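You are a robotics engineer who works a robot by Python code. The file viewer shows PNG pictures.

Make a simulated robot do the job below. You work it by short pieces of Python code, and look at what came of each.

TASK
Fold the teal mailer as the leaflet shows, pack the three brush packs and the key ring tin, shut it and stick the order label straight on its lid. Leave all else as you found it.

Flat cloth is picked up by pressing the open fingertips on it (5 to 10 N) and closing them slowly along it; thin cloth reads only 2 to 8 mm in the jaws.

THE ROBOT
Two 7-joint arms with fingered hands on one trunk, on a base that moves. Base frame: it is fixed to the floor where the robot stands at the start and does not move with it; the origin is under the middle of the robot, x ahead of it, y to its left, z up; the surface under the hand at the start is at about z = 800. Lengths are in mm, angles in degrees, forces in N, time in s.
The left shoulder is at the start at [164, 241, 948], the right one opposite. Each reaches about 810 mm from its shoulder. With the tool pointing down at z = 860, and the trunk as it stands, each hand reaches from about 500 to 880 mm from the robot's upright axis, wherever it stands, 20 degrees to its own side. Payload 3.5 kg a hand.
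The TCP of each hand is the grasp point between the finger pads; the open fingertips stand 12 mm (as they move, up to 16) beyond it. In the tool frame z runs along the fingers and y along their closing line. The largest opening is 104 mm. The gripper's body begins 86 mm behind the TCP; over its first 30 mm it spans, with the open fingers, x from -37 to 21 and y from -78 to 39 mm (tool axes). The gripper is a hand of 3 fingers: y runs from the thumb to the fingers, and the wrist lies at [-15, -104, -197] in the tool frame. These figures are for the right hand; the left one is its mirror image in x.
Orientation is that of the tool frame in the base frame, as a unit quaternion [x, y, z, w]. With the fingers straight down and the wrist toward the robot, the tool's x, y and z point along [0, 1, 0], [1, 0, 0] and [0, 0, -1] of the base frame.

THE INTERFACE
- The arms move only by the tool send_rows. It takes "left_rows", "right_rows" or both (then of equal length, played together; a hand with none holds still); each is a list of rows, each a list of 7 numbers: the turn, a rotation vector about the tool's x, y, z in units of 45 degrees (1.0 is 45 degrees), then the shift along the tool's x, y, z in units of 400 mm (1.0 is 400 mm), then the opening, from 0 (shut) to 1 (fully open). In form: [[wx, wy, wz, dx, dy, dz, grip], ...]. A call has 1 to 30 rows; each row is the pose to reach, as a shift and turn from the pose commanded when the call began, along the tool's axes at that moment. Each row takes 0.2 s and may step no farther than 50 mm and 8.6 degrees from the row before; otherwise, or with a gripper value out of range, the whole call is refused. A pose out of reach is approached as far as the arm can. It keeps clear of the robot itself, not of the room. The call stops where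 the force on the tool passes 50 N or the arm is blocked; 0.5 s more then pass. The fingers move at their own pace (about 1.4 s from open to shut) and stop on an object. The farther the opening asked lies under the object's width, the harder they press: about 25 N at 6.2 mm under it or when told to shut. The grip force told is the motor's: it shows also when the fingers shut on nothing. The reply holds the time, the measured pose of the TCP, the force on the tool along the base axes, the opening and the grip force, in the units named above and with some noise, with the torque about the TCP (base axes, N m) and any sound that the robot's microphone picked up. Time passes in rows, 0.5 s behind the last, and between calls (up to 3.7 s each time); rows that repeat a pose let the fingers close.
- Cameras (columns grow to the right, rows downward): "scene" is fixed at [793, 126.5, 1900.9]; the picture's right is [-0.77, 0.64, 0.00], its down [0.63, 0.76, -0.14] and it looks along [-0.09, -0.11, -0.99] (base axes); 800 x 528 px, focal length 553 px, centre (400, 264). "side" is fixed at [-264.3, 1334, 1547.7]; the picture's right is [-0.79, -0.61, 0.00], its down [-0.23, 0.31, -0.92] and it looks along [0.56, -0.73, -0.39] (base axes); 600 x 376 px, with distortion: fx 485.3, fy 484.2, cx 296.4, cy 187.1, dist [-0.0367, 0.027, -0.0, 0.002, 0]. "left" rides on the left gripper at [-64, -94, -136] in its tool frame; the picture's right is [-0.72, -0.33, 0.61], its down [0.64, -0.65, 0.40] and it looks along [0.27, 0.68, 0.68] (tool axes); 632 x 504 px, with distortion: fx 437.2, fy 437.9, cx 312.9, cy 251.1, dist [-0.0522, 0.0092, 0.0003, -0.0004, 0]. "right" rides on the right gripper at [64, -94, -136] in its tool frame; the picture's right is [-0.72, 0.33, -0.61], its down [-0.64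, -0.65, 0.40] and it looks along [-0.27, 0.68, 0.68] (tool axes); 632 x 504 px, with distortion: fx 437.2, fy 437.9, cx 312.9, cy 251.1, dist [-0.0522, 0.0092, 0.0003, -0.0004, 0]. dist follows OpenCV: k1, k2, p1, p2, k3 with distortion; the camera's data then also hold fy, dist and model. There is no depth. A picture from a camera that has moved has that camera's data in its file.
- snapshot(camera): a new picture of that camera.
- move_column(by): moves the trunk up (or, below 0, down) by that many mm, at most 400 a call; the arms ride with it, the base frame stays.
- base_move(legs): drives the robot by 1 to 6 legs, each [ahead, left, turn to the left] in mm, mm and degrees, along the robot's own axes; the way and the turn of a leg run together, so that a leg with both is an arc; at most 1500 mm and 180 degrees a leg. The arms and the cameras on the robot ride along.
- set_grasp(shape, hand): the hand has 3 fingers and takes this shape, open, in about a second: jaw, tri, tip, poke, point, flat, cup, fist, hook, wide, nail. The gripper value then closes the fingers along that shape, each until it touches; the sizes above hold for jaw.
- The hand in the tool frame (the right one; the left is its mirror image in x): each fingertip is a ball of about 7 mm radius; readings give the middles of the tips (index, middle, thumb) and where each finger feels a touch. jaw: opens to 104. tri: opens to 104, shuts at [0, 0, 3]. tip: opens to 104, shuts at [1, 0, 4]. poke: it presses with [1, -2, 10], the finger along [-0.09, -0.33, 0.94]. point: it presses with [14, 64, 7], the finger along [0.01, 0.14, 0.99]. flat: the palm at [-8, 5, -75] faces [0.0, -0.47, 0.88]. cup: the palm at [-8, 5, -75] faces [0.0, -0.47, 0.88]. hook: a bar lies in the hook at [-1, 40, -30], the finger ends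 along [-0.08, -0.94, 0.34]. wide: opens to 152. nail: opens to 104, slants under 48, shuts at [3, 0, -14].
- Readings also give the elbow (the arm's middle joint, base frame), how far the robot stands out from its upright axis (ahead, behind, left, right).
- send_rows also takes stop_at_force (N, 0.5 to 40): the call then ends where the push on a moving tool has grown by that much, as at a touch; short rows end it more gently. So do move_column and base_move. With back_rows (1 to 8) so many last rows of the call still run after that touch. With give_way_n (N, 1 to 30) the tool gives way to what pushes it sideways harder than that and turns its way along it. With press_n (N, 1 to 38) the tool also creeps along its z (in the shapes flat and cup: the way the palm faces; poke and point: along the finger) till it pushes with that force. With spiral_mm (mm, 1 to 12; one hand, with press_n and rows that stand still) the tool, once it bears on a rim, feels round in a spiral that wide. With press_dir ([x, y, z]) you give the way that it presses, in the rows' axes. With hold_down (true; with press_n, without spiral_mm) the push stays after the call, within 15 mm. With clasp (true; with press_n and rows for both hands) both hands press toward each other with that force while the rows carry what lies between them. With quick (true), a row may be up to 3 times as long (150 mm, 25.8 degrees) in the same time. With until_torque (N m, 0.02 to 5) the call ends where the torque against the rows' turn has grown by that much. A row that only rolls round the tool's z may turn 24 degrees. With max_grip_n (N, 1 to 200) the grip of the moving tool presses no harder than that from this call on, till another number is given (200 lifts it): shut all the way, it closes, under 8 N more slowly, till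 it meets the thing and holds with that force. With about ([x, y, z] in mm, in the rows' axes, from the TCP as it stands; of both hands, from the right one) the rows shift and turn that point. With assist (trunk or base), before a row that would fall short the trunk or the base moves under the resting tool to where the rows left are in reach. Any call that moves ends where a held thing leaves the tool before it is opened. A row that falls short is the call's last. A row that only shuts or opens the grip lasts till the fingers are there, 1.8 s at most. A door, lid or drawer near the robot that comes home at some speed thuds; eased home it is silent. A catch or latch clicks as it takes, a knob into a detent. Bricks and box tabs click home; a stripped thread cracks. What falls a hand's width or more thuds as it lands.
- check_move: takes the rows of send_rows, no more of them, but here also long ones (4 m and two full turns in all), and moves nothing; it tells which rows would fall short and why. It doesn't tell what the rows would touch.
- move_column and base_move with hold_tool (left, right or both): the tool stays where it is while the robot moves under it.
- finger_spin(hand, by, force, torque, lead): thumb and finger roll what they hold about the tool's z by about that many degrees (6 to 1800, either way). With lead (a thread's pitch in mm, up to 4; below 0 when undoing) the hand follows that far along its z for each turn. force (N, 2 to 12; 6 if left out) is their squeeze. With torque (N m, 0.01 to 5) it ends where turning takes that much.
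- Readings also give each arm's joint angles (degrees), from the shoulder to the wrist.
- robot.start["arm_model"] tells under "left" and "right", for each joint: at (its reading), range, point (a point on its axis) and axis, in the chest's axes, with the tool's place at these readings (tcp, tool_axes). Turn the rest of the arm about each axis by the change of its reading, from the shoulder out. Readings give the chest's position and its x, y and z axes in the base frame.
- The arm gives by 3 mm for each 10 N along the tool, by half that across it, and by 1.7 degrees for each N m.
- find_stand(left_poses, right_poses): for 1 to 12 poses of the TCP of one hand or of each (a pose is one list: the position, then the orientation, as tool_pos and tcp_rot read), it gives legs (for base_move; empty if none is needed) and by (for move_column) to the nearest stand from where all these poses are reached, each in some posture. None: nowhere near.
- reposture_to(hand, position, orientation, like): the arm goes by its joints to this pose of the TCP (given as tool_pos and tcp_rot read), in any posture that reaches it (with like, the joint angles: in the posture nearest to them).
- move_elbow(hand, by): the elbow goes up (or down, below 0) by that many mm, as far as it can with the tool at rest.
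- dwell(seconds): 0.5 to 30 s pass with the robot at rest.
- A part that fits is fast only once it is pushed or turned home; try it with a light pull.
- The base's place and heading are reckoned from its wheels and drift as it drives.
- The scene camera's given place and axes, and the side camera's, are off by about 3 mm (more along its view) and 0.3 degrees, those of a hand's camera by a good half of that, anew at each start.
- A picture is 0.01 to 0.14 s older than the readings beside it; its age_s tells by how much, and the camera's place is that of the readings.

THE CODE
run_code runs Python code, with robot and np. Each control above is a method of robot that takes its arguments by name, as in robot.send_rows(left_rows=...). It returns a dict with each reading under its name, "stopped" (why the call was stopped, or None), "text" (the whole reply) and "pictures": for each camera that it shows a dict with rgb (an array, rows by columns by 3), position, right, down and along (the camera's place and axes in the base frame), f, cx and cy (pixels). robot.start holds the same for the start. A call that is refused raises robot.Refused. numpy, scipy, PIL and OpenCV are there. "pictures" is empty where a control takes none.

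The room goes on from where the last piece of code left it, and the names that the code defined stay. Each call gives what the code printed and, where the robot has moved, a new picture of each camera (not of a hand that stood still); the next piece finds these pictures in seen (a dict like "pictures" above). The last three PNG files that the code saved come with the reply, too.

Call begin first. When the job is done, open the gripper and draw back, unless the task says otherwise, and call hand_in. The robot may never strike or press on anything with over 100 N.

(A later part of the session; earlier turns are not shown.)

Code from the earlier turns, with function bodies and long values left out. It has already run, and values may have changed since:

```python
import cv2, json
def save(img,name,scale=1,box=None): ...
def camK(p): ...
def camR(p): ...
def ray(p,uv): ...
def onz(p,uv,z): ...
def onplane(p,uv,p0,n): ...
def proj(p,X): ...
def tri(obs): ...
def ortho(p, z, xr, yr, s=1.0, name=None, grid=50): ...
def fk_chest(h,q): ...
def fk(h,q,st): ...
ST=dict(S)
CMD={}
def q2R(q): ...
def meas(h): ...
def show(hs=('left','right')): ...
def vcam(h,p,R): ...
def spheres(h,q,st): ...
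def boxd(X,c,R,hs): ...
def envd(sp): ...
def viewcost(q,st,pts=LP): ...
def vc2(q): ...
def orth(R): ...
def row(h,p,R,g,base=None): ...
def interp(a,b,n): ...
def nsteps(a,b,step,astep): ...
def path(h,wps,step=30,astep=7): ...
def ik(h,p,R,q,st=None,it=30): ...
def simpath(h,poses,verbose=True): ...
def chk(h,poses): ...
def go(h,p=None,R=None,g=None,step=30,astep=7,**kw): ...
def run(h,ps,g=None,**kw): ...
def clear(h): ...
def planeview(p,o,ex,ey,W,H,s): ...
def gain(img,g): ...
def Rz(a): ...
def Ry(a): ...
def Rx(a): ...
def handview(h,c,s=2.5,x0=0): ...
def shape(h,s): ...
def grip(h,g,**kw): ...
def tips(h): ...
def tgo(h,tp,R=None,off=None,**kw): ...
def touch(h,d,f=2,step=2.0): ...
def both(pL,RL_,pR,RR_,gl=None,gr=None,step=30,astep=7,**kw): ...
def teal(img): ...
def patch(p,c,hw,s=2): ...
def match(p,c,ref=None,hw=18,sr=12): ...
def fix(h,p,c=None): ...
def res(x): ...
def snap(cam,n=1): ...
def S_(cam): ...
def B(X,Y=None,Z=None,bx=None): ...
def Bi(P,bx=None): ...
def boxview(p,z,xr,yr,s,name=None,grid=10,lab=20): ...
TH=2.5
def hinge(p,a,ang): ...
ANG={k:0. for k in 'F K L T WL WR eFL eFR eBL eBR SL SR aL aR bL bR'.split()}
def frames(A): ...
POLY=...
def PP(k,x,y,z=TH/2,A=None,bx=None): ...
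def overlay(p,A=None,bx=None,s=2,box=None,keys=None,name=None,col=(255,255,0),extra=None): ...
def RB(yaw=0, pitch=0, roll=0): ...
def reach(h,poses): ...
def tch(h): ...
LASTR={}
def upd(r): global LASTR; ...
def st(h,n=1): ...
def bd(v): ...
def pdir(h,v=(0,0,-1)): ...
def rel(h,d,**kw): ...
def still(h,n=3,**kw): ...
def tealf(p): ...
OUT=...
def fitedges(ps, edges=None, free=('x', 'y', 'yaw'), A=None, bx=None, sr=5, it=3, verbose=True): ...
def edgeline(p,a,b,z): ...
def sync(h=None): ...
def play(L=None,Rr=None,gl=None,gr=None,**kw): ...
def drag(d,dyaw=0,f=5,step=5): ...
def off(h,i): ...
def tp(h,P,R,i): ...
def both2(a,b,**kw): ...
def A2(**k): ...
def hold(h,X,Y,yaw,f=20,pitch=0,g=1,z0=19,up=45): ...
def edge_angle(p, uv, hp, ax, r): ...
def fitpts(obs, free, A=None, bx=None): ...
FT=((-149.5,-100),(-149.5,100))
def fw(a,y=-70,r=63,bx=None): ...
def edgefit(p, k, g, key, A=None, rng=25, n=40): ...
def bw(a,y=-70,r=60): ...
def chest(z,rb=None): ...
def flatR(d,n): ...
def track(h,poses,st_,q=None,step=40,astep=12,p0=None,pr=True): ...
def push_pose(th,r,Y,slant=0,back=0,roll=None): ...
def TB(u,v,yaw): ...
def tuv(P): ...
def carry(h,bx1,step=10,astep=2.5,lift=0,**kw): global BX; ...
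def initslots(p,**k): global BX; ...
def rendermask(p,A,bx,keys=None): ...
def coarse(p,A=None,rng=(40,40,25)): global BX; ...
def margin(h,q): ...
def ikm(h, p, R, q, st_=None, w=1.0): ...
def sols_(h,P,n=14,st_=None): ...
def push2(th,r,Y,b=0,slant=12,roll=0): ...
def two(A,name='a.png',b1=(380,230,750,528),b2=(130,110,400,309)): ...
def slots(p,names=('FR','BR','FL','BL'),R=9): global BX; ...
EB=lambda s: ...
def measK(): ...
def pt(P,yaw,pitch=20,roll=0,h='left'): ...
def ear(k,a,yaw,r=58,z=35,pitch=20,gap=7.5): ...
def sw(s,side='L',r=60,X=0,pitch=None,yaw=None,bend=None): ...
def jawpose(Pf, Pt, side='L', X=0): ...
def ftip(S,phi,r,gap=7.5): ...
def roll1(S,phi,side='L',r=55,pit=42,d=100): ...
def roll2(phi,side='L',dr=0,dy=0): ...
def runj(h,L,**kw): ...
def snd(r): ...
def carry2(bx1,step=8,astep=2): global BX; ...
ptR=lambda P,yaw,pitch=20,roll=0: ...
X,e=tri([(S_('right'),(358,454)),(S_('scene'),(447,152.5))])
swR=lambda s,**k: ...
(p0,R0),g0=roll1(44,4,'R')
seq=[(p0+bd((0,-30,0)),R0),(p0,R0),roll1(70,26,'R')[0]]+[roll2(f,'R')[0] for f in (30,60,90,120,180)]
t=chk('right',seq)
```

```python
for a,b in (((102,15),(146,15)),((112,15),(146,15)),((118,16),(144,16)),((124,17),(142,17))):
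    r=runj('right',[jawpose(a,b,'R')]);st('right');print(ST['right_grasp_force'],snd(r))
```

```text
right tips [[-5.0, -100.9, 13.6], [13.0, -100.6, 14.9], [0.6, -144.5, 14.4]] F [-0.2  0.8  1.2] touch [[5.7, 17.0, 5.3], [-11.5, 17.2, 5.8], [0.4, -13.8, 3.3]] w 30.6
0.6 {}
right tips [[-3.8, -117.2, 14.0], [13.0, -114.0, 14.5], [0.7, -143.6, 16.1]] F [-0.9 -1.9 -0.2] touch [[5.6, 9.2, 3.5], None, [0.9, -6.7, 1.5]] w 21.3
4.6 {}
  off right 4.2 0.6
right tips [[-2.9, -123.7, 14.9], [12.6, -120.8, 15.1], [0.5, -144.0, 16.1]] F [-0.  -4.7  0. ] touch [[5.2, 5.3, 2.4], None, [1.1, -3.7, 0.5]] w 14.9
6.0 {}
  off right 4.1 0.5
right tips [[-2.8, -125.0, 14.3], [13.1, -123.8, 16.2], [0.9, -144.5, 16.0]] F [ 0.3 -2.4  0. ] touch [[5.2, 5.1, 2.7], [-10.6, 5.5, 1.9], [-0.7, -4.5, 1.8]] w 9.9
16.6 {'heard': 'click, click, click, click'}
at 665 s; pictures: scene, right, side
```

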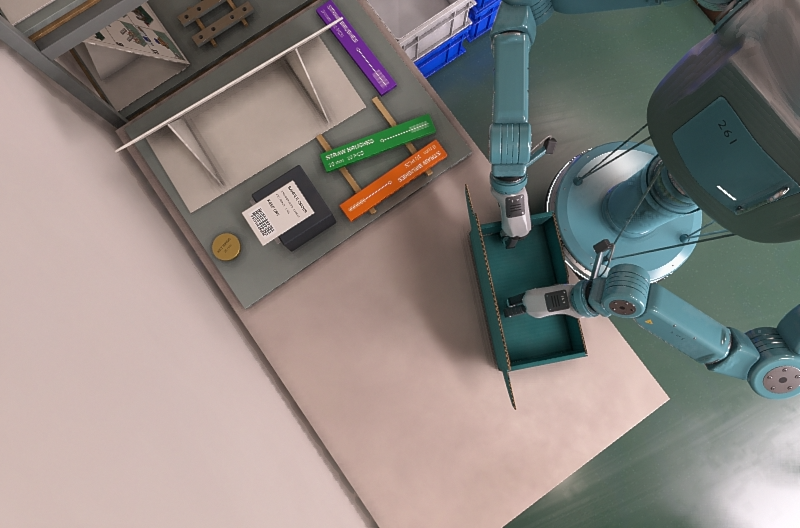

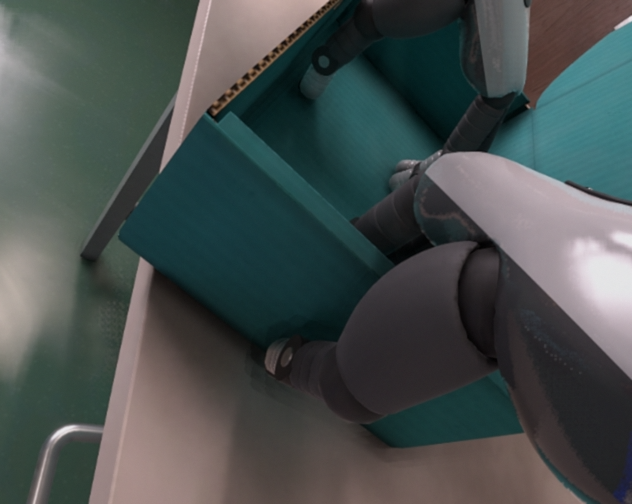

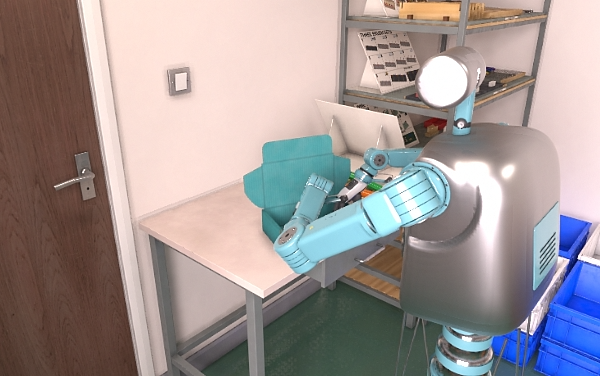

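```python
r=runj('right',[jawpose((108,16),(158,16),'R')]);st('right');print(snd(r))
r=rel('right',(0,0,95),step=15);print(snd(r))
ANG.update(SR=90,aR=90,bR=90,eFR=90,eBR=90,K=90,F=90,L=-6)
go('right',B(20,-150,160),RB(85,0),quiet=True)
rel('left',(4,0,25),step=8);rel('left',(0,0,80));go('left',B(-10,110,150),RB(-55,0),quiet=True)
pl=snap('left',2);pr=snap('right',2);save(np.hstack([gain(cv2.resize(pl['rgb'],None,fx=1.3,fy=1.3),1.3),gain(cv2.resize(pr['rgb'],None,fx=1.3,fy=1.3),1.3)]),'a.png');show()
```

```text
right tips [[-4.2, -107.2, 14.0], [13.4, -107.5, 15.0], [0.9, -160.8, 15.6]] F [-0.1 -0.4 -0. ] touch None w 36.3
{}
{}
  off left 8.0 0.9
left p [587.6, 299.6, 949.8] F [0.5, -0.5, -0.1] w 72.0 gF 0.1 q [79, 22, -51, 74, 84, -83, -38] elb [379, 569, 1057]
right p [490.6, 57.1, 959.6] F [0.0, -0.3, -0.2] w 36.9 gF 0.1 q [77, 51, -58, 109, 85, -71, -7] elb [250, -221, 1078]
at 673 s; pictures: scene, right, left, side, a.png
```

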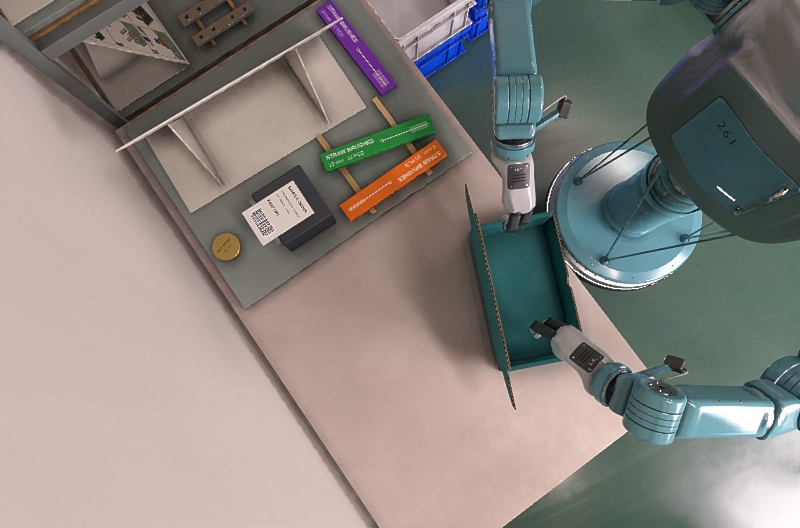

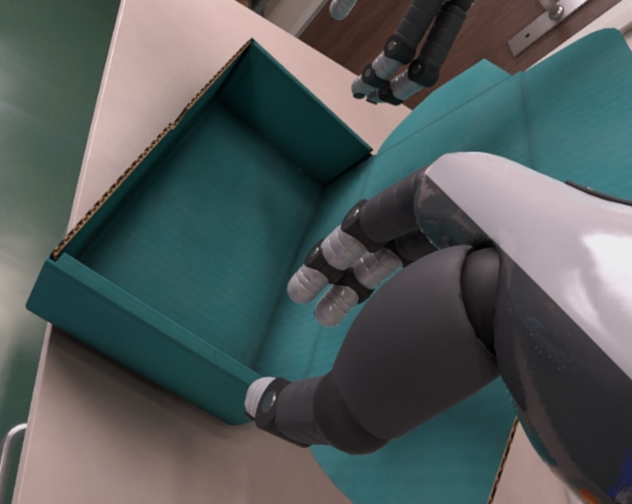

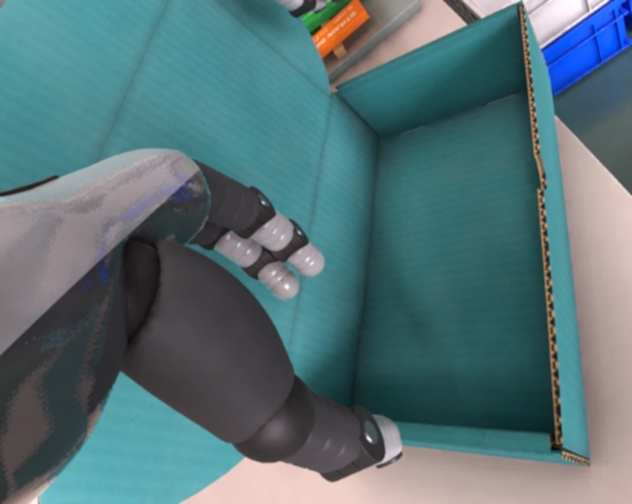

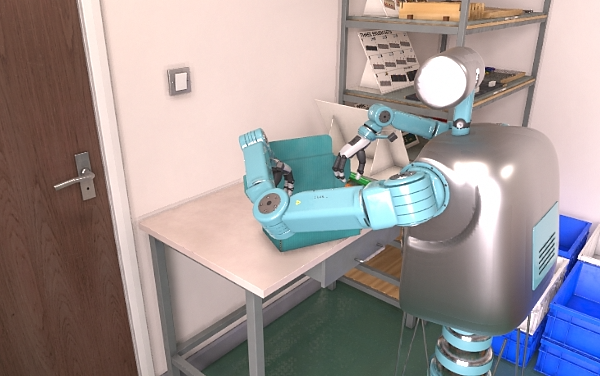

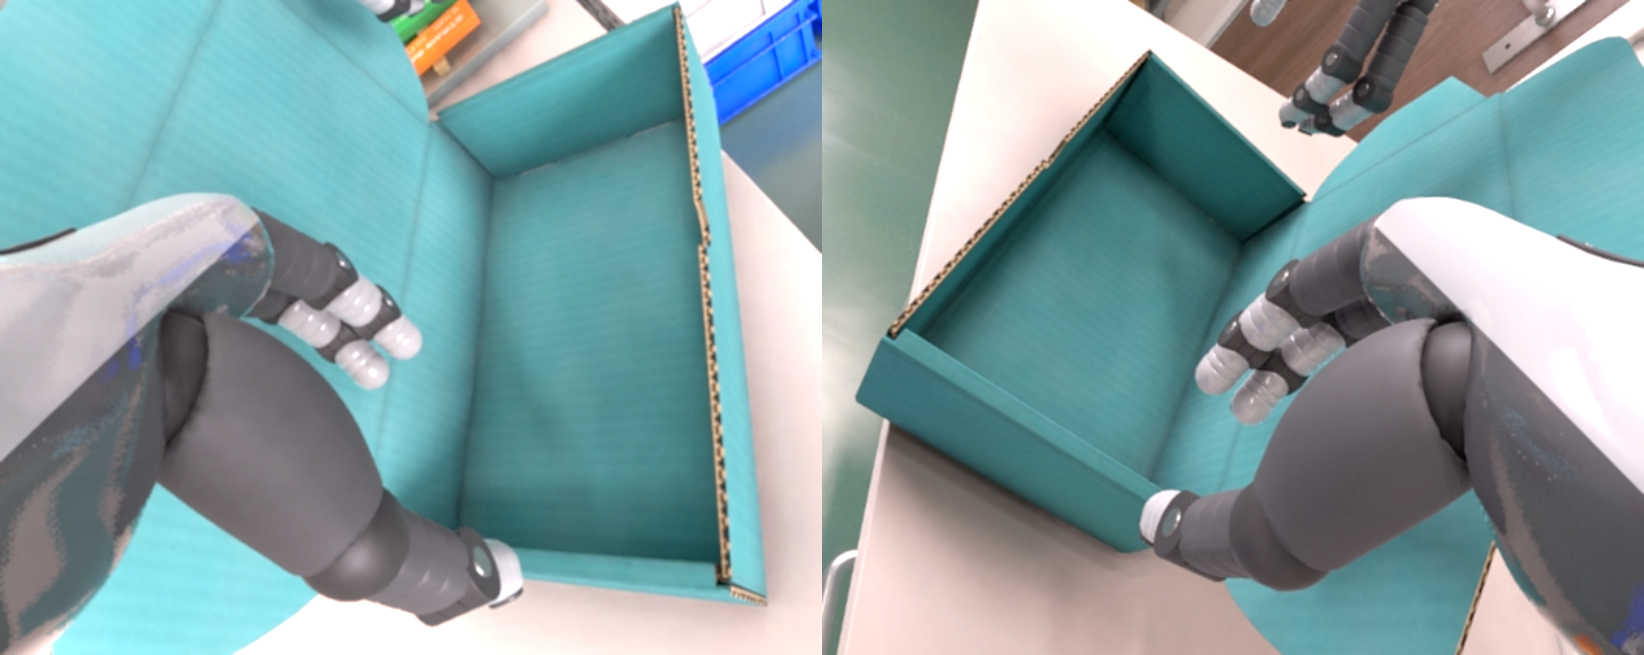

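```python
A,BX=fitpts([(pl,'base',(-78,138),(589,463)),(pr,'base',(-78,-138),(26,307)),(pr,'base',(78,-138),(235,425)),(pl,'base',(75,-129),(379,138)),(pr,'base',(75,129),(324,186)),(pl,'F',FT,(550,320)),(pr,'F',FT,(110,193)),(pr,'WL',(269,190.5),(485,60)),(pr,'L',(297,126),(513,73)),(S_('scene'),'T',((365,-50),(365,50)),(495,300))],['x','y','yaw','F','L'])
ANG.update(A)
go('left',B(-17,50,115),RB(-10,0),g=0.68,quiet=True)
hold('left',-17,45,0,25,pitch=-1,g=0.68,up=100)
def twopt(Pf,Pt,zd,h='right',xf=6):
    Pf=np.array(Pf,float);Pt=np.array(Pt,float);sg=1 if h=='right' else -1
    for i in range(4):
        v=Pf-Pt-(x*xf*sg if i else 0);d=np.linalg.norm(v);y=v/d;z=np.array(zd,float);z=z-y*(z@y);z/=np.linalg.norm(z);x=np.cross(y,z)
    R=Rz(BX[2])@np.c_[x,y,z];return (B(Pt+y*d/2-z*3.5),R),float(np.clip((d-12)/104,0,1))
def tuckfold(T,Lid=0,gt=7.5,gf=7.5,up=0):
    A=A2(L=Lid,T=T)
    return twopt(Bi(PP('T',297+52,-68,-gf,A))+[0,0,up],Bi(PP('WR',277,-133,TH+gt,A))+[0,0,up],(0.12,0.45,-1))
L0=ANG['L']
seq=[tuckfold(0,L0,18,18,60),tuckfold(0,L0,18,18),tuckfold(0,L0)]+[tuckfold(T) for T in (20,50,80,103)]
for P,g in seq: print(Bi(P[0]),round(g,2),np.round((Rz(-BX[2])@P[1]).T,2).tolist())
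track('right',[s[0] for s in seq],ST);print(chk('right',[s[0] for s in seq]))
```

```text
{'F': np.float64(89.4), 'L': np.float64(-7.2)} [543.6 199.  -28.7] res [ 1.6  1.7  0.   1.3 -1.8  1.4  1.4  4.7 -0.1  4.9  0.9 -1.  -1.2 -0.3  3.8 -0.   1.6]
left tips [[30.1, 40.2, 10.8], [26.5, 58.0, 10.8], [-57.3, 46.4, 10.3]] F [-2.2  1.5 18.8] touch [[-11.6, 47.0, 11.4], [8.9, 39.5, 11.3], [-3.9, -49.1, 11.1]] w 68.1
[  98.7 -104.2  298.7] 0.89 [[-0.83, 0.54, 0.15], [0.5, 0.59, 0.63], [0.26, 0.59, -0.76]]
[  98.7 -104.2  238.7] 0.89 [[-0.83, 0.54, 0.15], [0.5, 0.59, 0.63], [0.26, 0.59, -0.76]]
[  99.  -104.   238.7] 0.83 [[-0.92, 0.39, 0.07], [0.32, 0.64, 0.7], [0.23, 0.66, -0.71]]
[  69.8 -103.5  240.2] 0.81 [[-0.99, 0.14, -0.06], [0.05, 0.66, 0.75], [0.14, 0.73, -0.66]]
[  57.8 -102.5  234.9] 0.77 [[-0.98, -0.13, -0.17], [-0.21, 0.72, 0.67], [0.04, 0.69, -0.73]]
[  49.8 -101.3  224.3] 0.71 [[-0.91, -0.33, -0.26], [-0.42, 0.78, 0.46], [0.05, 0.52, -0.85]]
[  47.9 -100.4  214.3] 0.65 [[-0.86, -0.41, -0.29], [-0.48, 0.84, 0.23], [0.15, 0.34, -0.93]]
right err 0 max 0 [67, 53, -40, 116, 54, -45, 33] elb [226, -229, 1057]
right err 0 max 0 [57, 53, -41, 116, 47, -37, 33] elb [207, -230, 1030]
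right err 0 max 0 [59, 56, -46, 111, 69, -23, 7] elb [200, -239, 1042]
right err 0 max 0 [55, 55, -41, 107, 113, -27, -46] elb [196, -236, 1030]
right err 0 max 0 [60, 50, -39, 97, 122, -48, -62] elb [224, -219, 1030]
right err 0 max 0 [71, 46, -46, 93, 115, -62, -63] elb [254, -207, 1056]
right err 0 max 0 [79, 44, -53, 94, 105, -68, -57] elb [274, -198, 1079]
every row is in reach
right fingertips at the last pose, as now bent (base frame): [[533.0, 115.0, 1017.0], [550.0, 114.0, 1022.0], [540.0, 63.0, 1007.0]]
at 679 s; pictures: scene, left, side
```

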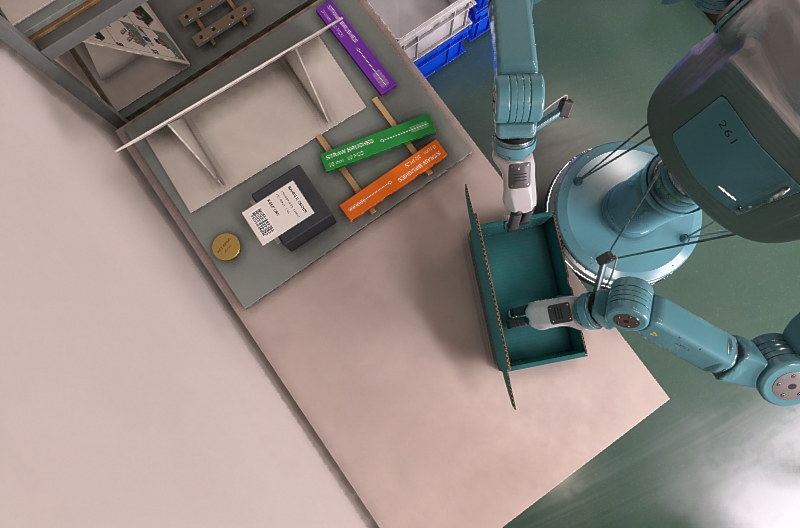

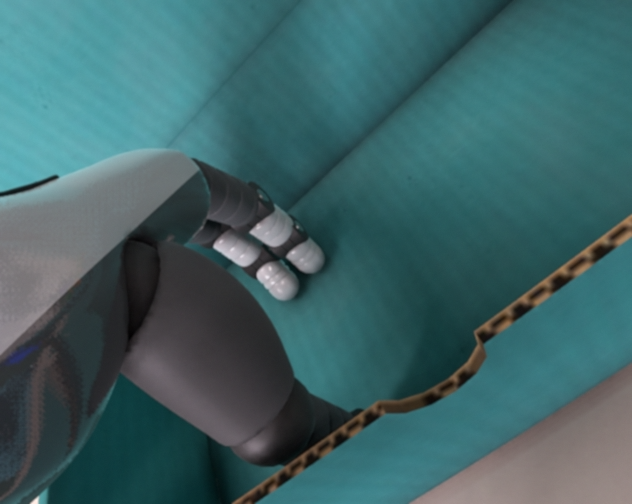

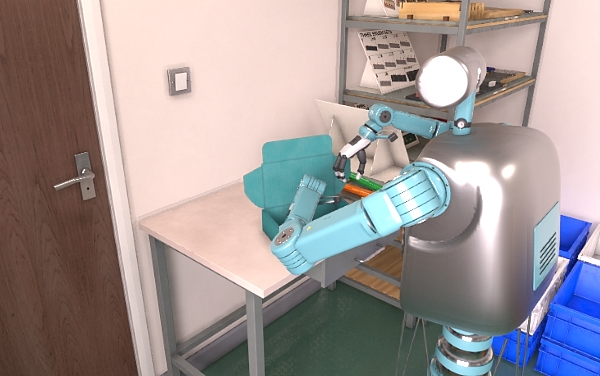

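```python
def handmodel(h,shape_,g=1.0):
    L=lambda a,b:np.array(a,float)*(1-g)+np.array(b,float)*g
    if shape_=='jaw':
        ch={'idx':[((8,28,-80),9),(L((7,12,-38),(7,44,-38)),8.5),(L((6,5,-13),(6,52,-14)),8),(L((6,7,3.7),(6,58,3.6)),7.5)],
            'mid':[((-11,34,-80),9),(L((-11,32,-30),(-11,64,-41)),8.5),(L((-11,19,-6),(-11,66,-13)),8),(L((-11,7,4),(-11,59,4)),7.5)],
            'thb':[((8,-29,-100),14),(L((5,-27,-52),(5,-41,-55)),12),(L((1,-17,-18),(1,-54,-20)),8.5),(L((0,-8,3),(0,-59,2)),7.5)]}
    elif shape_=='point':
        ch={'idx':[((8,28,-80),9),((11,52,-45),8.5),((13,61,-20),8),((14,65,-1),7.5)],
            'mid':[((-11,34,-80),9),((-11,30,-33),8.5),((-10,0,-33),8),((-9,-7,-55),7.5)],
            'thb':[((8,-29,-100),14),((14,-20,-62),12),((18,12,-40),8.5),((19,33,-27),7.5)]}
    elif shape_=='poke':
        ch={'idx':[((8,28,-80),9),((6,17,-36),8.5),((4,9,-11),8),((2,2,4),7.5)],
            'mid':[((-11,34,-80),9),((-11,35,-30),8.5),((-10,5,-28),8),((-9,-3,-44),7.5)],
            'thb':[((8,-29,-100),14),((9,-42,-53),12),((10,-17,-30),8.5),((11,1,-39),7.5)]}
    ch['palm']=[((-45*0-2,28,-85),13),((-4,-10,-103),20),((-8,-50,-130),28),((-15,-104,-197),42)]
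    ch['palm2']=[((-14,28,-85),13),((-14,-20,-108),14)];ch['palm3']=[((10,28,-85),13),((10,-20,-108),14)]
    ch['cam']=[((64,-94,-136),20),((64,-108,-150),20)]
    out=[];nm=[]
    for k,v in ch.items():
        for j,((a,ra),(b,rb)) in enumerate(zip(v[:-1],v[1:])):
            for t in np.linspace(0,1,6)[(j>0):]:
                out.append(np.r_[np.array(a)*(1-t)+np.array(b)*t,ra*(1-t)+rb*t]);nm.append(f'{k}{j+t:.1f}')
    out=np.array(out)
    if h=='left': out[:,0]*=-1
    return out,nm
def paneld(Xb,k,T):
    q=(np.c_[Xb,np.ones(len(Xb))]@np.linalg.inv(T[k]).T)[:,:3];P=np.array(POLY[k],np.float32)
    d2=np.array([-cv2.pointPolygonTest(P,(float(a),float(b)),True) for a,b in q[:,:2]])
    return np.hypot(np.maximum(d2,0),np.maximum(np.abs(q[:,2]-TH/2)-TH/2,0))
def clr(h,P,shape_,g,A,keys=None,thr=4):
    H,nm=handmodel(h,shape_,g);Xb=Bi(H[:,:3]@P[1].T+P[0]);T=frames(A);res={}
    for k in keys or POLY:
        d=paneld(Xb,k,T)-H[:,3]
        for f in set(n[:3] for n in nm):
            ii=[i for i,n in enumerate(nm) if n.startswith(f)];i=ii[int(np.argmin(d[ii]))]
            if d[i]<thr: res[nm[i]+'-'+k]=round(float(d[i]),1)
    return res
def tuckfold(T,Lid=0,gt=7.5,gf=7.5,up=0):
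    A=A2(L=Lid,T=T);zx=np.interp(T,[0,45,100],[-0.33,0.0,0.12])
    return twopt(Bi(PP('T',297+52,-68,-gf,A))+[0,0,up],Bi(PP('WR',275,-135,TH+gt,A))+[0,0,up],(zx,0.45,-1))
for (P,g),A in [(tuckfold(0,L0,15,15,u),A2(T=0)) for u in (45,30,15,0)]+[(tuckfold(0,L0),A2(T=0))]+[(tuckfold(T),A2(T=T,L=0)) for T in (10,20,35,50,80,103)]:
    print(A['T'],round(g,2),clr('right',P,'jaw',g,A,['L','T','WR']))
```

```text
0 0.89 {}
0 0.89 {}
0 0.89 {}
0 0.89 {'idx1.2-T': 2.8}
0 0.86 {'idx1.4-T': -0.7, 'thb2.4-WR': -1.4}
10 0.85 {'idx3.0-T': 0.0, 'thb2.4-WR': -2.8}
20 0.84 {'idx3.0-T': 0.0, 'thb2.4-WR': -2.3}
35 0.82 {'idx3.0-T': 0.0, 'thb2.4-WR': -1.5}
50 0.79 {'idx3.0-T': 0.0, 'thb2.4-WR': -0.8}
80 0.73 {'idx3.0-T': -0.0, 'thb3.0-WR': -0.5}
103 0.67 {'idx3.0-T': -0.0, 'mid3.0-T': 1.3, 'thb3.0-WR': -0.5}
at 679 s; pictures: none, as the robot has not moved
```

```python
P,g=tuckfold(0,L0,15,15,110)
run('right',path('right',[(B(20,-150,330),None),P]),g,quiet=True)
runj('right',[tuckfold(0,L0,15,15,40),tuckfold(0,L0,15,15,0)]);st('right');show('right')
runj('right',[tuckfold(0,L0),tuckfold(10,-4),tuckfold(25,0)]);st('right')
for T0,T1 in((25,50),(50,75),(75,103)):
    runj('right',[tuckfold(T) for T in np.linspace(T0,T1,6)[1:]]);st('right')
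    if np.linalg.norm(LASTR['right_mean force'])>9: break
two(A2(L=0,T=T1),b1=(380,150,720,450));
```

```text
right tips [[117.5, -65.1, 270.8], [133.1, -68.8, 265.1], [75.1, -134.4, 200.5]] F [ 0.1 -0.2  0.4] touch None w 94.3
right p [582.0, 61.1, 1037.8] F [-0.3, 0.2, 0.1] w 94.3 gF 0.0 q [54, 48, -33, 97, 105, -38, -17] elb [217, -213, 1009]
right tips [[63.3, -65.8, 274.9], [80.7, -66.2, 271.5], [68.2, -141.4, 195.8]] F [-0.8 -0.2  0.6] touch [[11.6, 50.6, 4.5], None, [-5.6, -53.0, -12.8]] w 89.4
right tips [[47.7, -69.1, 263.2], [61.8, -70.1, 262.2], [61.5, -137.6, 200.7]] F [-1.4 -2.7  2.8] touch [[6.7, 49.9, 8.7], None, [1.1, -45.0, -1.3]] w 80.1
  off right 4.4 1.2
right tips [[32.7, -67.0, 249.1], [46.0, -64.5, 251.3], [58.0, -133.1, 204.3]] F [-2.1  0.2  5.9] touch [[5.4, 48.2, 10.9], None, [2.3, -40.6, -4.4]] w 69.9
right tips [[23.9, -67.1, 222.3], [39.2, -60.5, 226.1], [64.6, -134.8, 202.2]] F [-1.5 -0.1  4.9] touch [[8.0, 44.6, 11.6], [-6.6, 41.4, 12.0], [-3.8, -42.8, 1.6]] w 65.2
at 695 s; pictures: scene, right, side, a.png
```

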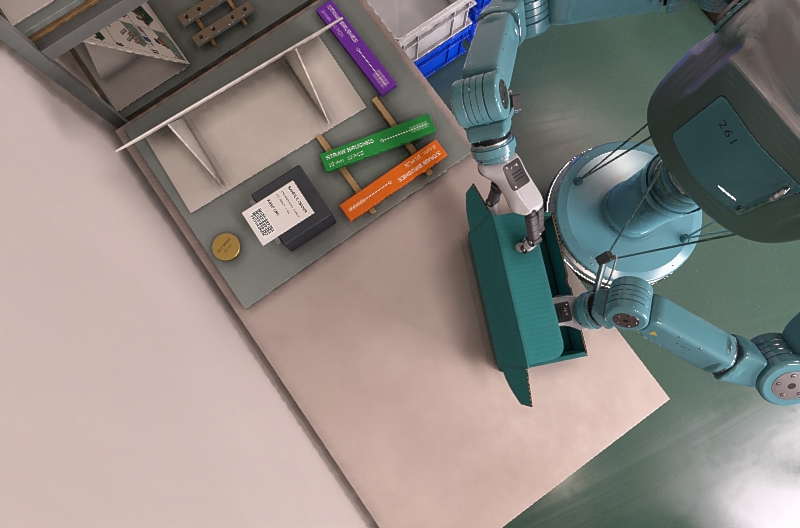

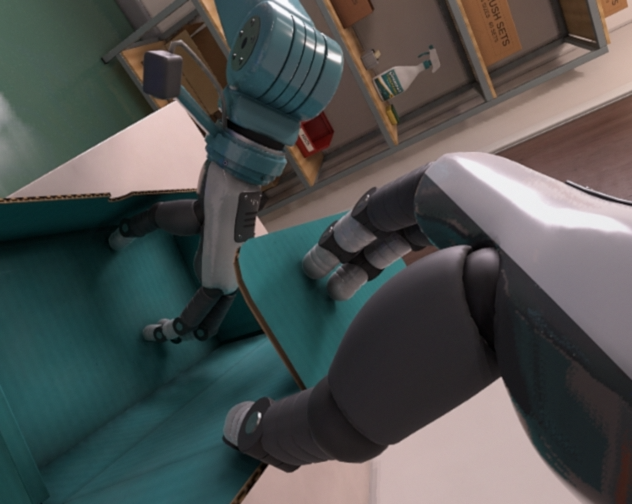

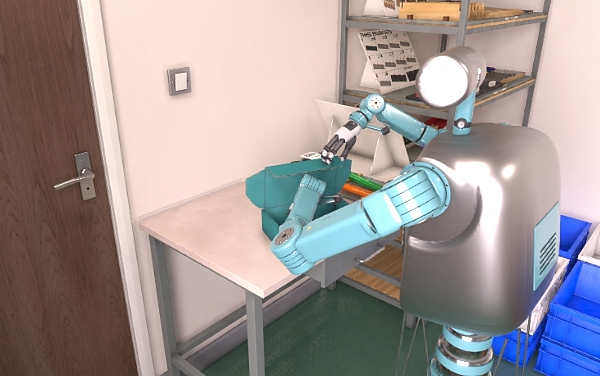

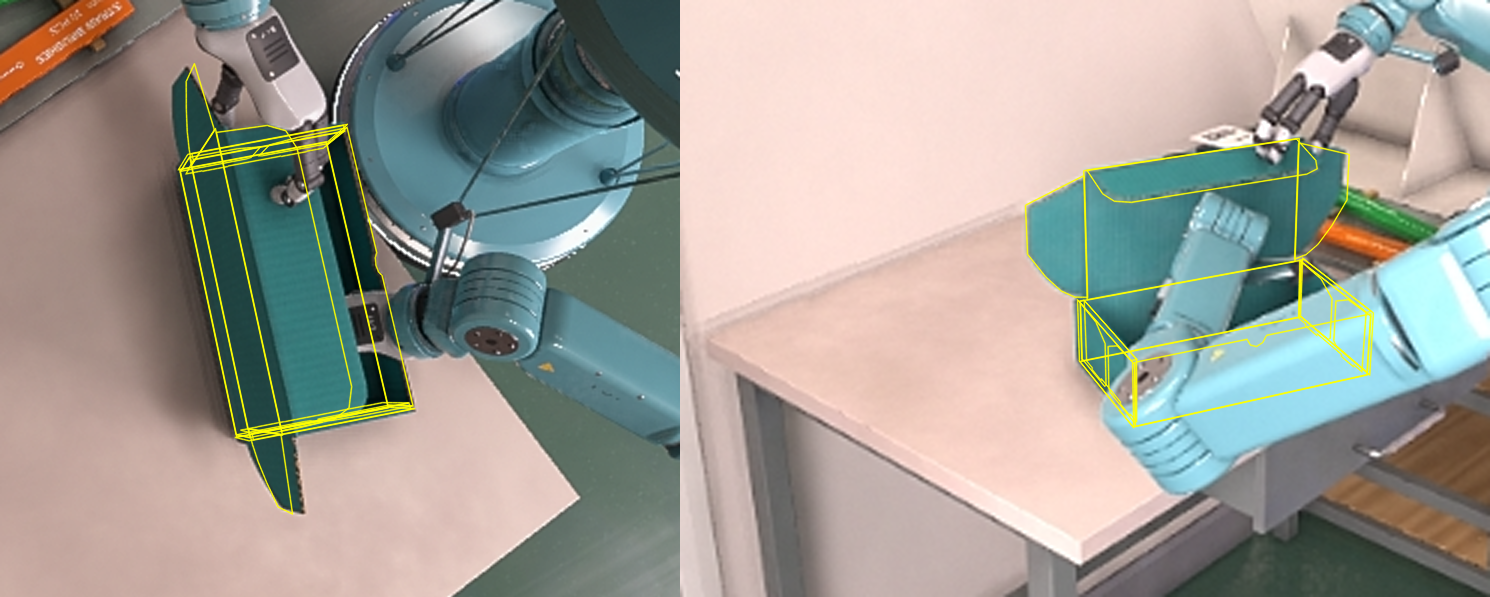

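```python
runj('right',[tuckfold(T) for T in np.linspace(100,50,6)]+[tuckfold(35,0,15,12)]);st('right')
rel('right',(0,-35,25),step=12);rel('right',(-10,-40,20));
run('right',path('right',[(B(0,-240,270),RB(85,10))]),quiet=True)
p=snap('scene',2);ps_=snap('side',2)
A,_=fitedges([p,ps_],{k:OUT[k] for k in('T','WR','WL')},free=('L','T','WR'),A=A2(L=0,T=58),sr=6,it=5);print(A['L'],A['T'],A['WR'])
two(A,b1=(380,150,720,450));
```

```text
right tips [[58.5, -66.6, 269.6], [75.2, -66.7, 269.6], [61.8, -137.0, 195.9]] F [ 0.2 -0.1 -0.2] touch None w 88.6
fit {'L': -3.5, 'T': 2.8, 'WR': -10.4} bx [543.59, 199.04, -28.69] n 149 med 0.51
-3.5213337674184433 60.79479909491939 -10.403479005199754
at 702 s; pictures: scene, right, side, a.png
```

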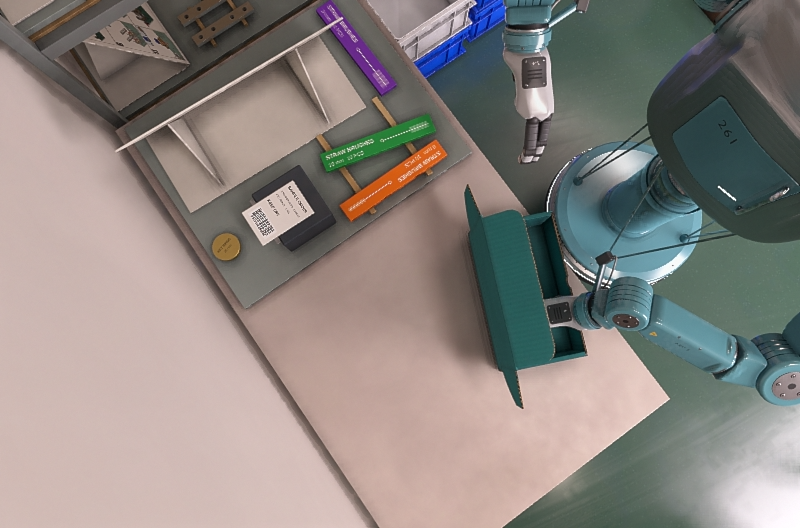

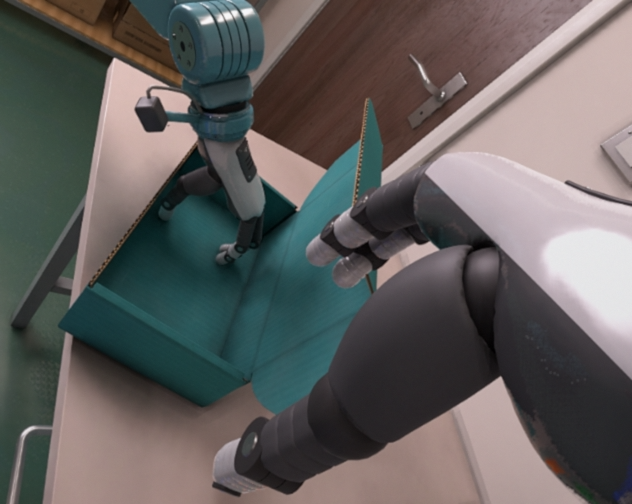

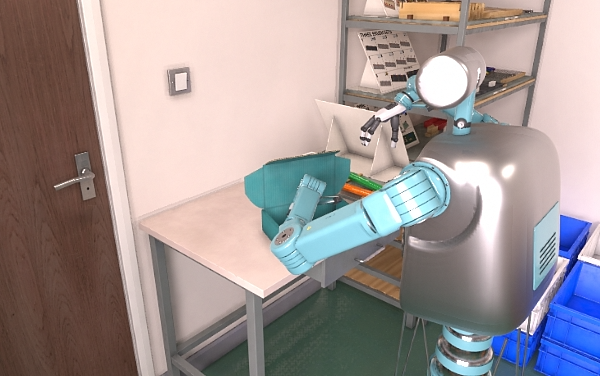

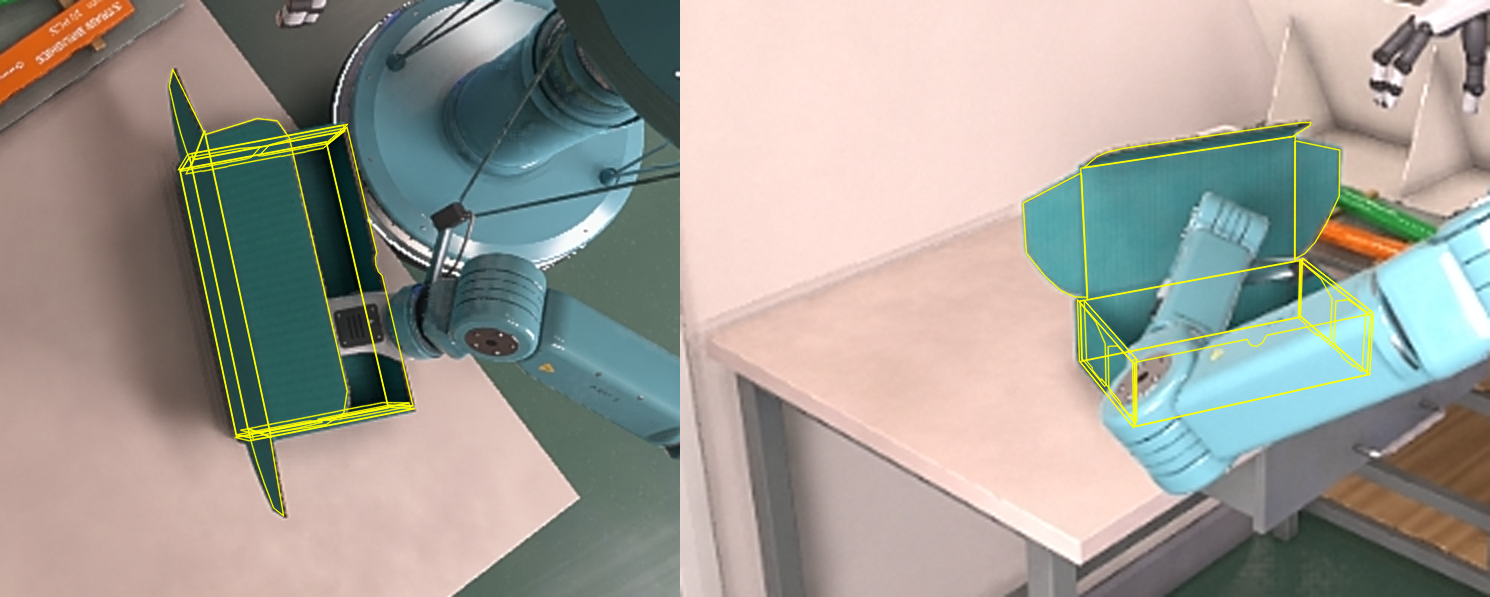

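```python
ANG.update(L=-3.5,T=61,WR=-10)
shape('right','point')
def wing(side,W,Lid=None,gap=7.5,yaw=92,pitch=20):
    s=1 if side=='L' else -1
    Lid=np.interp(W,[-10,0,20,40,60,90,125],[-4,-2,8,16,13,4,-6]) if Lid is None else Lid
    A=A2(**{'W'+side:W,'L':Lid})
    return pt(Bi(PP('W'+side,216,s*(125.5+52),-gap,A)),-s*yaw,pitch,h='left' if s>0 else 'right'),A
for W in (-10,0,20,40,60,90,110,130):
    P,A=wing('R',W);print(W,clr('right',P,'point',1,A,['L','T','WR','SR','aR']))
seq=[ptR((30,-260,170),90),ptR((115,-235,140),92),wing('R',-22,-4)[0]]
t=chk('right',seq+[wing('R',W)[0] for W in (20,60,90,130)]);print(t)
if 'every row' in t:
    run('right',path('right',seq[:2]),quiet=True);run('right',path('right',seq[2:],step=12),quiet=True);show('right');st('right')
    for a0,a1 in((-15,40),(40,90),(90,130)):
        run('right',[wing('R',a)[0] for a in np.linspace(a0,a1,9)[1:]]+[wing('R',a1)[0]]*3,quiet=True);st('right')
    p1=snap('right')
    run('right',[wing('R',a,-4)[0] for a in np.linspace(130,72,9)[1:]],quiet=True)
    run('right',path('right',[ptR((30,-230,170),85,10)]),quiet=True)
    p2=snap('right');save(np.hstack([overlay(p1,A2(WR=128,L=-6),s=1.3),overlay(p2,A2(WR=90,L=-4),s=1.3)]),'a.png')
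```

```text
-10 {'idx1.8-WR': -2.7}
0 {'idx3.0-WR': -0.3}
20 {'idx3.0-WR': -0.5}
40 {'idx3.0-WR': -0.7}
60 {'idx3.0-WR': -0.8}
90 {'idx3.0-WR': -0.7}
110 {'idx3.0-WR': -0.6}
130 {'idx3.0-WR': -0.3}
every row is in reach
right fingertips at the last pose, as now bent (base frame): [[529.0, 96.0, 948.0], [511.0, 8.0, 973.0], [508.0, 62.0, 960.0]]
right p [540.9, -61.1, 917.8] F [0.6, 0.2, 0.6] w 0.0 gF 0.1 q [57, 54, -37, 81, 110, -68, -60] elb [208, -237, 1030]
right tips [[106.5, -171.3, 139.2], [133.5, -255.5, 169.6], [104.1, -210.3, 153.4]] F [0.4 0.5 0.6] touch None w 0.0
right tips [[32.7, -172.8, 128.5], [60.3, -256.3, 159.8], [30.7, -211.1, 143.7]] F [ 2.  -0.9  0.4] touch [[18.6, 68.0, 4.3], None, None] w 0.0
right tips [[21.0, -135.4, 135.0], [49.0, -219.5, 165.4], [19.3, -174.4, 149.2]] F [ 0.4 -1.8  0.3] touch [[10.1, 68.9, 5.4], None, None] w 0.0
right tips [[37.1, -98.5, 143.3], [65.0, -183.1, 173.1], [35.2, -138.1, 156.8]] F [-0.9 -2.1 -1. ] touch [[10.8, 70.6, 3.9], None, None] w 0.0
at 719 s; pictures: scene, right, side, a.png
```

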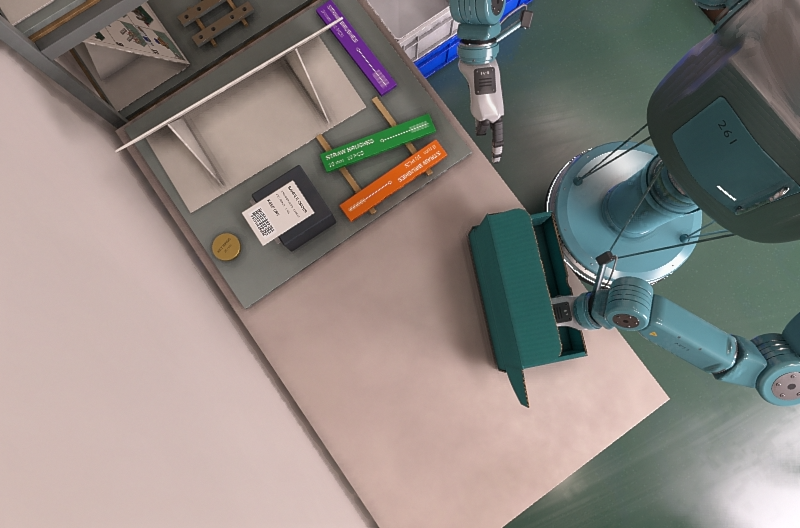

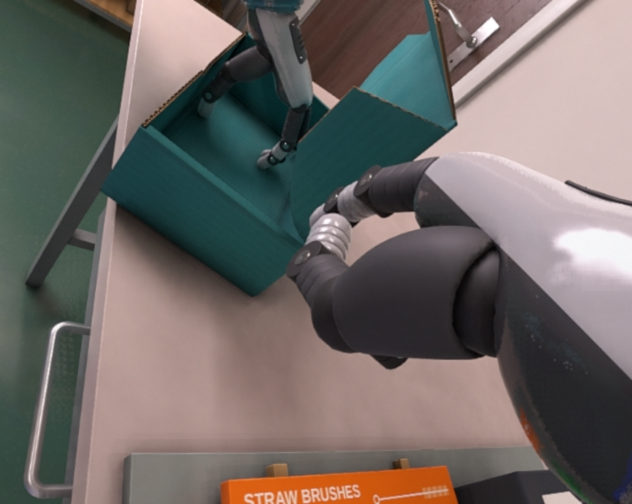

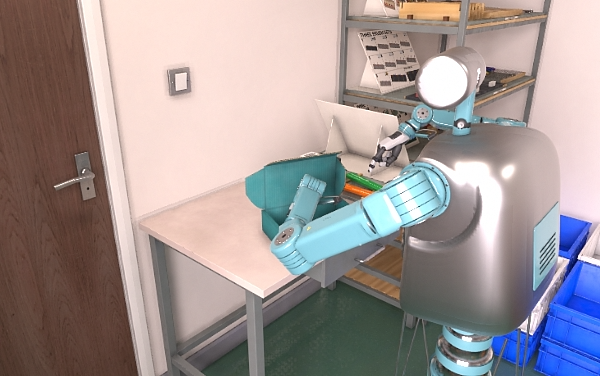

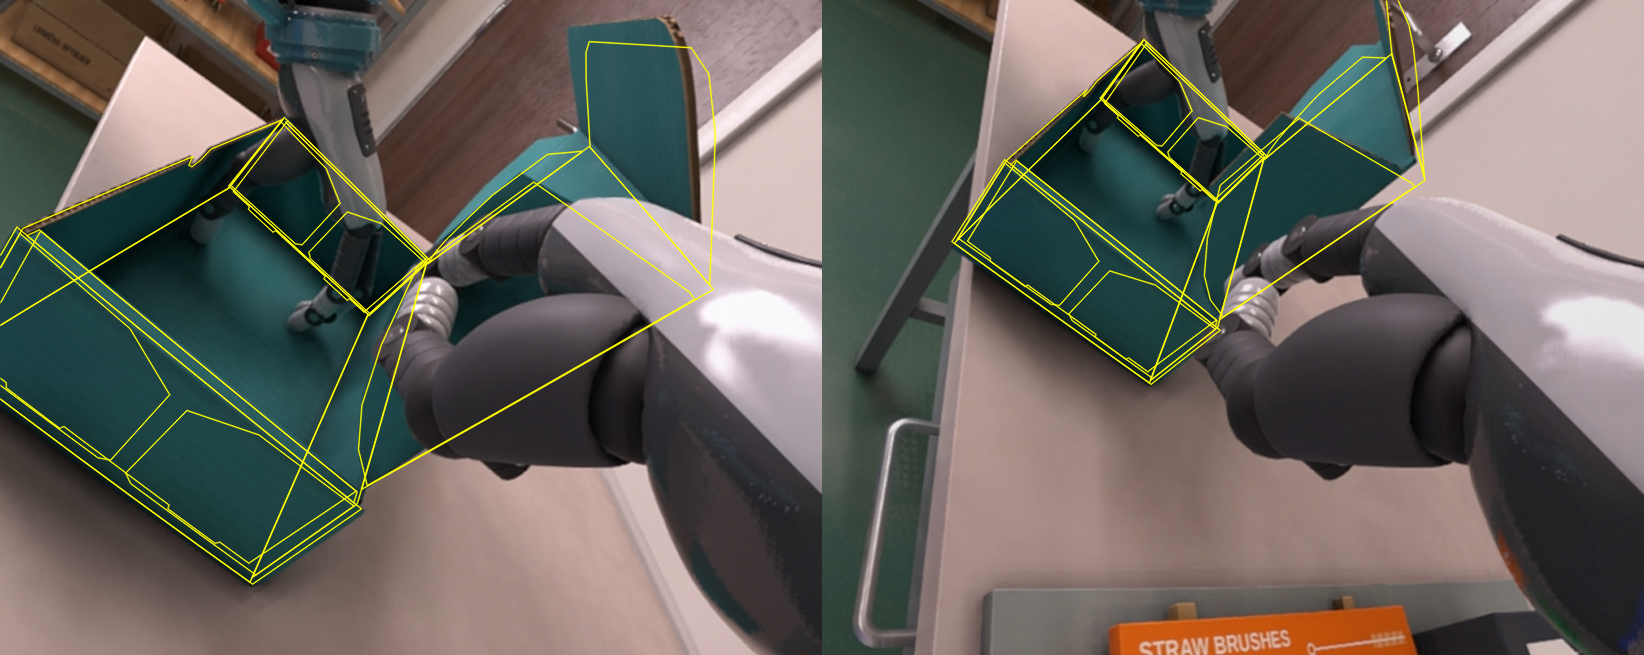

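```python
A,_=fitpts([(p2,'WR',(269,-190.5),(354,86)),(p2,'L',(297,-126),(456,124)),(p2,'WL',(269,190.5),(409,35))],['L','WR'],A2(WR=90,L=0));ANG.update(A)
shape('right','jaw')
rel('left',(4,0,20),step=8);rel('left',(-5,0,40),step=10);rel('left',(-35,0,45))
run('left',path('left',[(B(-45,100,125),RB(-45,0)),(B(-25,134,110),RB(-90,0))]),0.35,quiet=True)
run('right',path('right',[(B(-50,-170,150),RB(70,5)),(B(-77,-85,125),RB(10,0)),(B(-77,-85,110),RB(0,0))]),0.35,quiet=True);show()
both(B(-25,134,55),None,B(-77,-85,55),None,step=12)
play([CMD['left']]*2,[CMD['right']]*2,0,0,max_grip_n=12,quiet=True);st('left');st('right')
r=carry2(np.array([572,170,5.]));print(r['stopped']);st('left');st('right')
play([CMD['left']],[CMD['right']],0.35,0.35,max_grip_n=200,quiet=True)
both(CMD['left'][0]+[0,0,60],None,CMD['right'][0]+[0,0,60],None,step=12)
both(B(-10,190,170),RB(-80,0),B(-70,-30,125),RB(0,-5))
pl=snap('left');pr=snap('right');save(np.hstack([overlay(pl,s=1.3),overlay(pr,s=1.3)]),'a.png')
```

```text
{'L': np.float64(0.1), 'WR': np.float64(90.0)} [543.6 199.  -28.7] res [-2.  -0.5 -2.3  2.7  2.   3.2]
  off left 11.2 1.3
left p [585.1, 328.2, 910.3] F [-0.5, 0.5, 0.5] w 33.9 gF 0.0 q [84, 14, -55, 46, 94, -98, -85] elb [392, 520, 1077]
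right p [435.1, 161.1, 909.7] F [0.0, 0.4, -1.1] w 35.7 gF 0.1 q [88, 19, -87, 122, 48, -116, 118] elb [349, -78, 1088]
left tips [[-30.7, 126.7, 51.0], [-12.7, 127.2, 51.7], [-24.6, 145.9, 51.2]] F [-0.1  0.4  0.3] touch [[-6.5, 3.0, 4.1], [10.7, 1.9, 2.9], [0.2, -6.8, 3.2]] w 4.6
right tips [[-72.1, -78.9, 49.6], [-69.9, -95.7, 49.4], [-85.4, -85.1, 50.3]] F [-0.  -0.5  0.2] touch [[5.4, -1.0, 3.4], [-11.0, 0.0, 4.1], [-0.5, -3.3, 2.4]] w 0.0
left err 0 max 0 [64, 28, -53, 87, 79, -74, -37] elb [342, 596, 999]
right err 0 max 0 [95, 44, -103, 118, 42, -66, 79] elb [289, -194, 1119]
None
left tips [[-30.2, 127.7, 52.1], [-12.6, 127.1, 51.9], [-25.0, 147.3, 51.9]] F [ 0.7  0.8 -1.1] touch [[-6.7, 2.4, 4.8], [11.3, 1.5, 3.1], [-0.5, -7.5, 3.4]] w 3.0
right tips [[-71.9, -79.3, 51.0], [-71.3, -96.3, 51.7], [-84.9, -85.0, 51.4]] F [-1.2 -0.6  0.4] touch [[6.7, -0.2, 4.5], [-11.3, 0.0, 2.8], [-0.6, -3.5, 3.3]] w 0.3
at 743 s; pictures: scene, right, left, side, a.png
```

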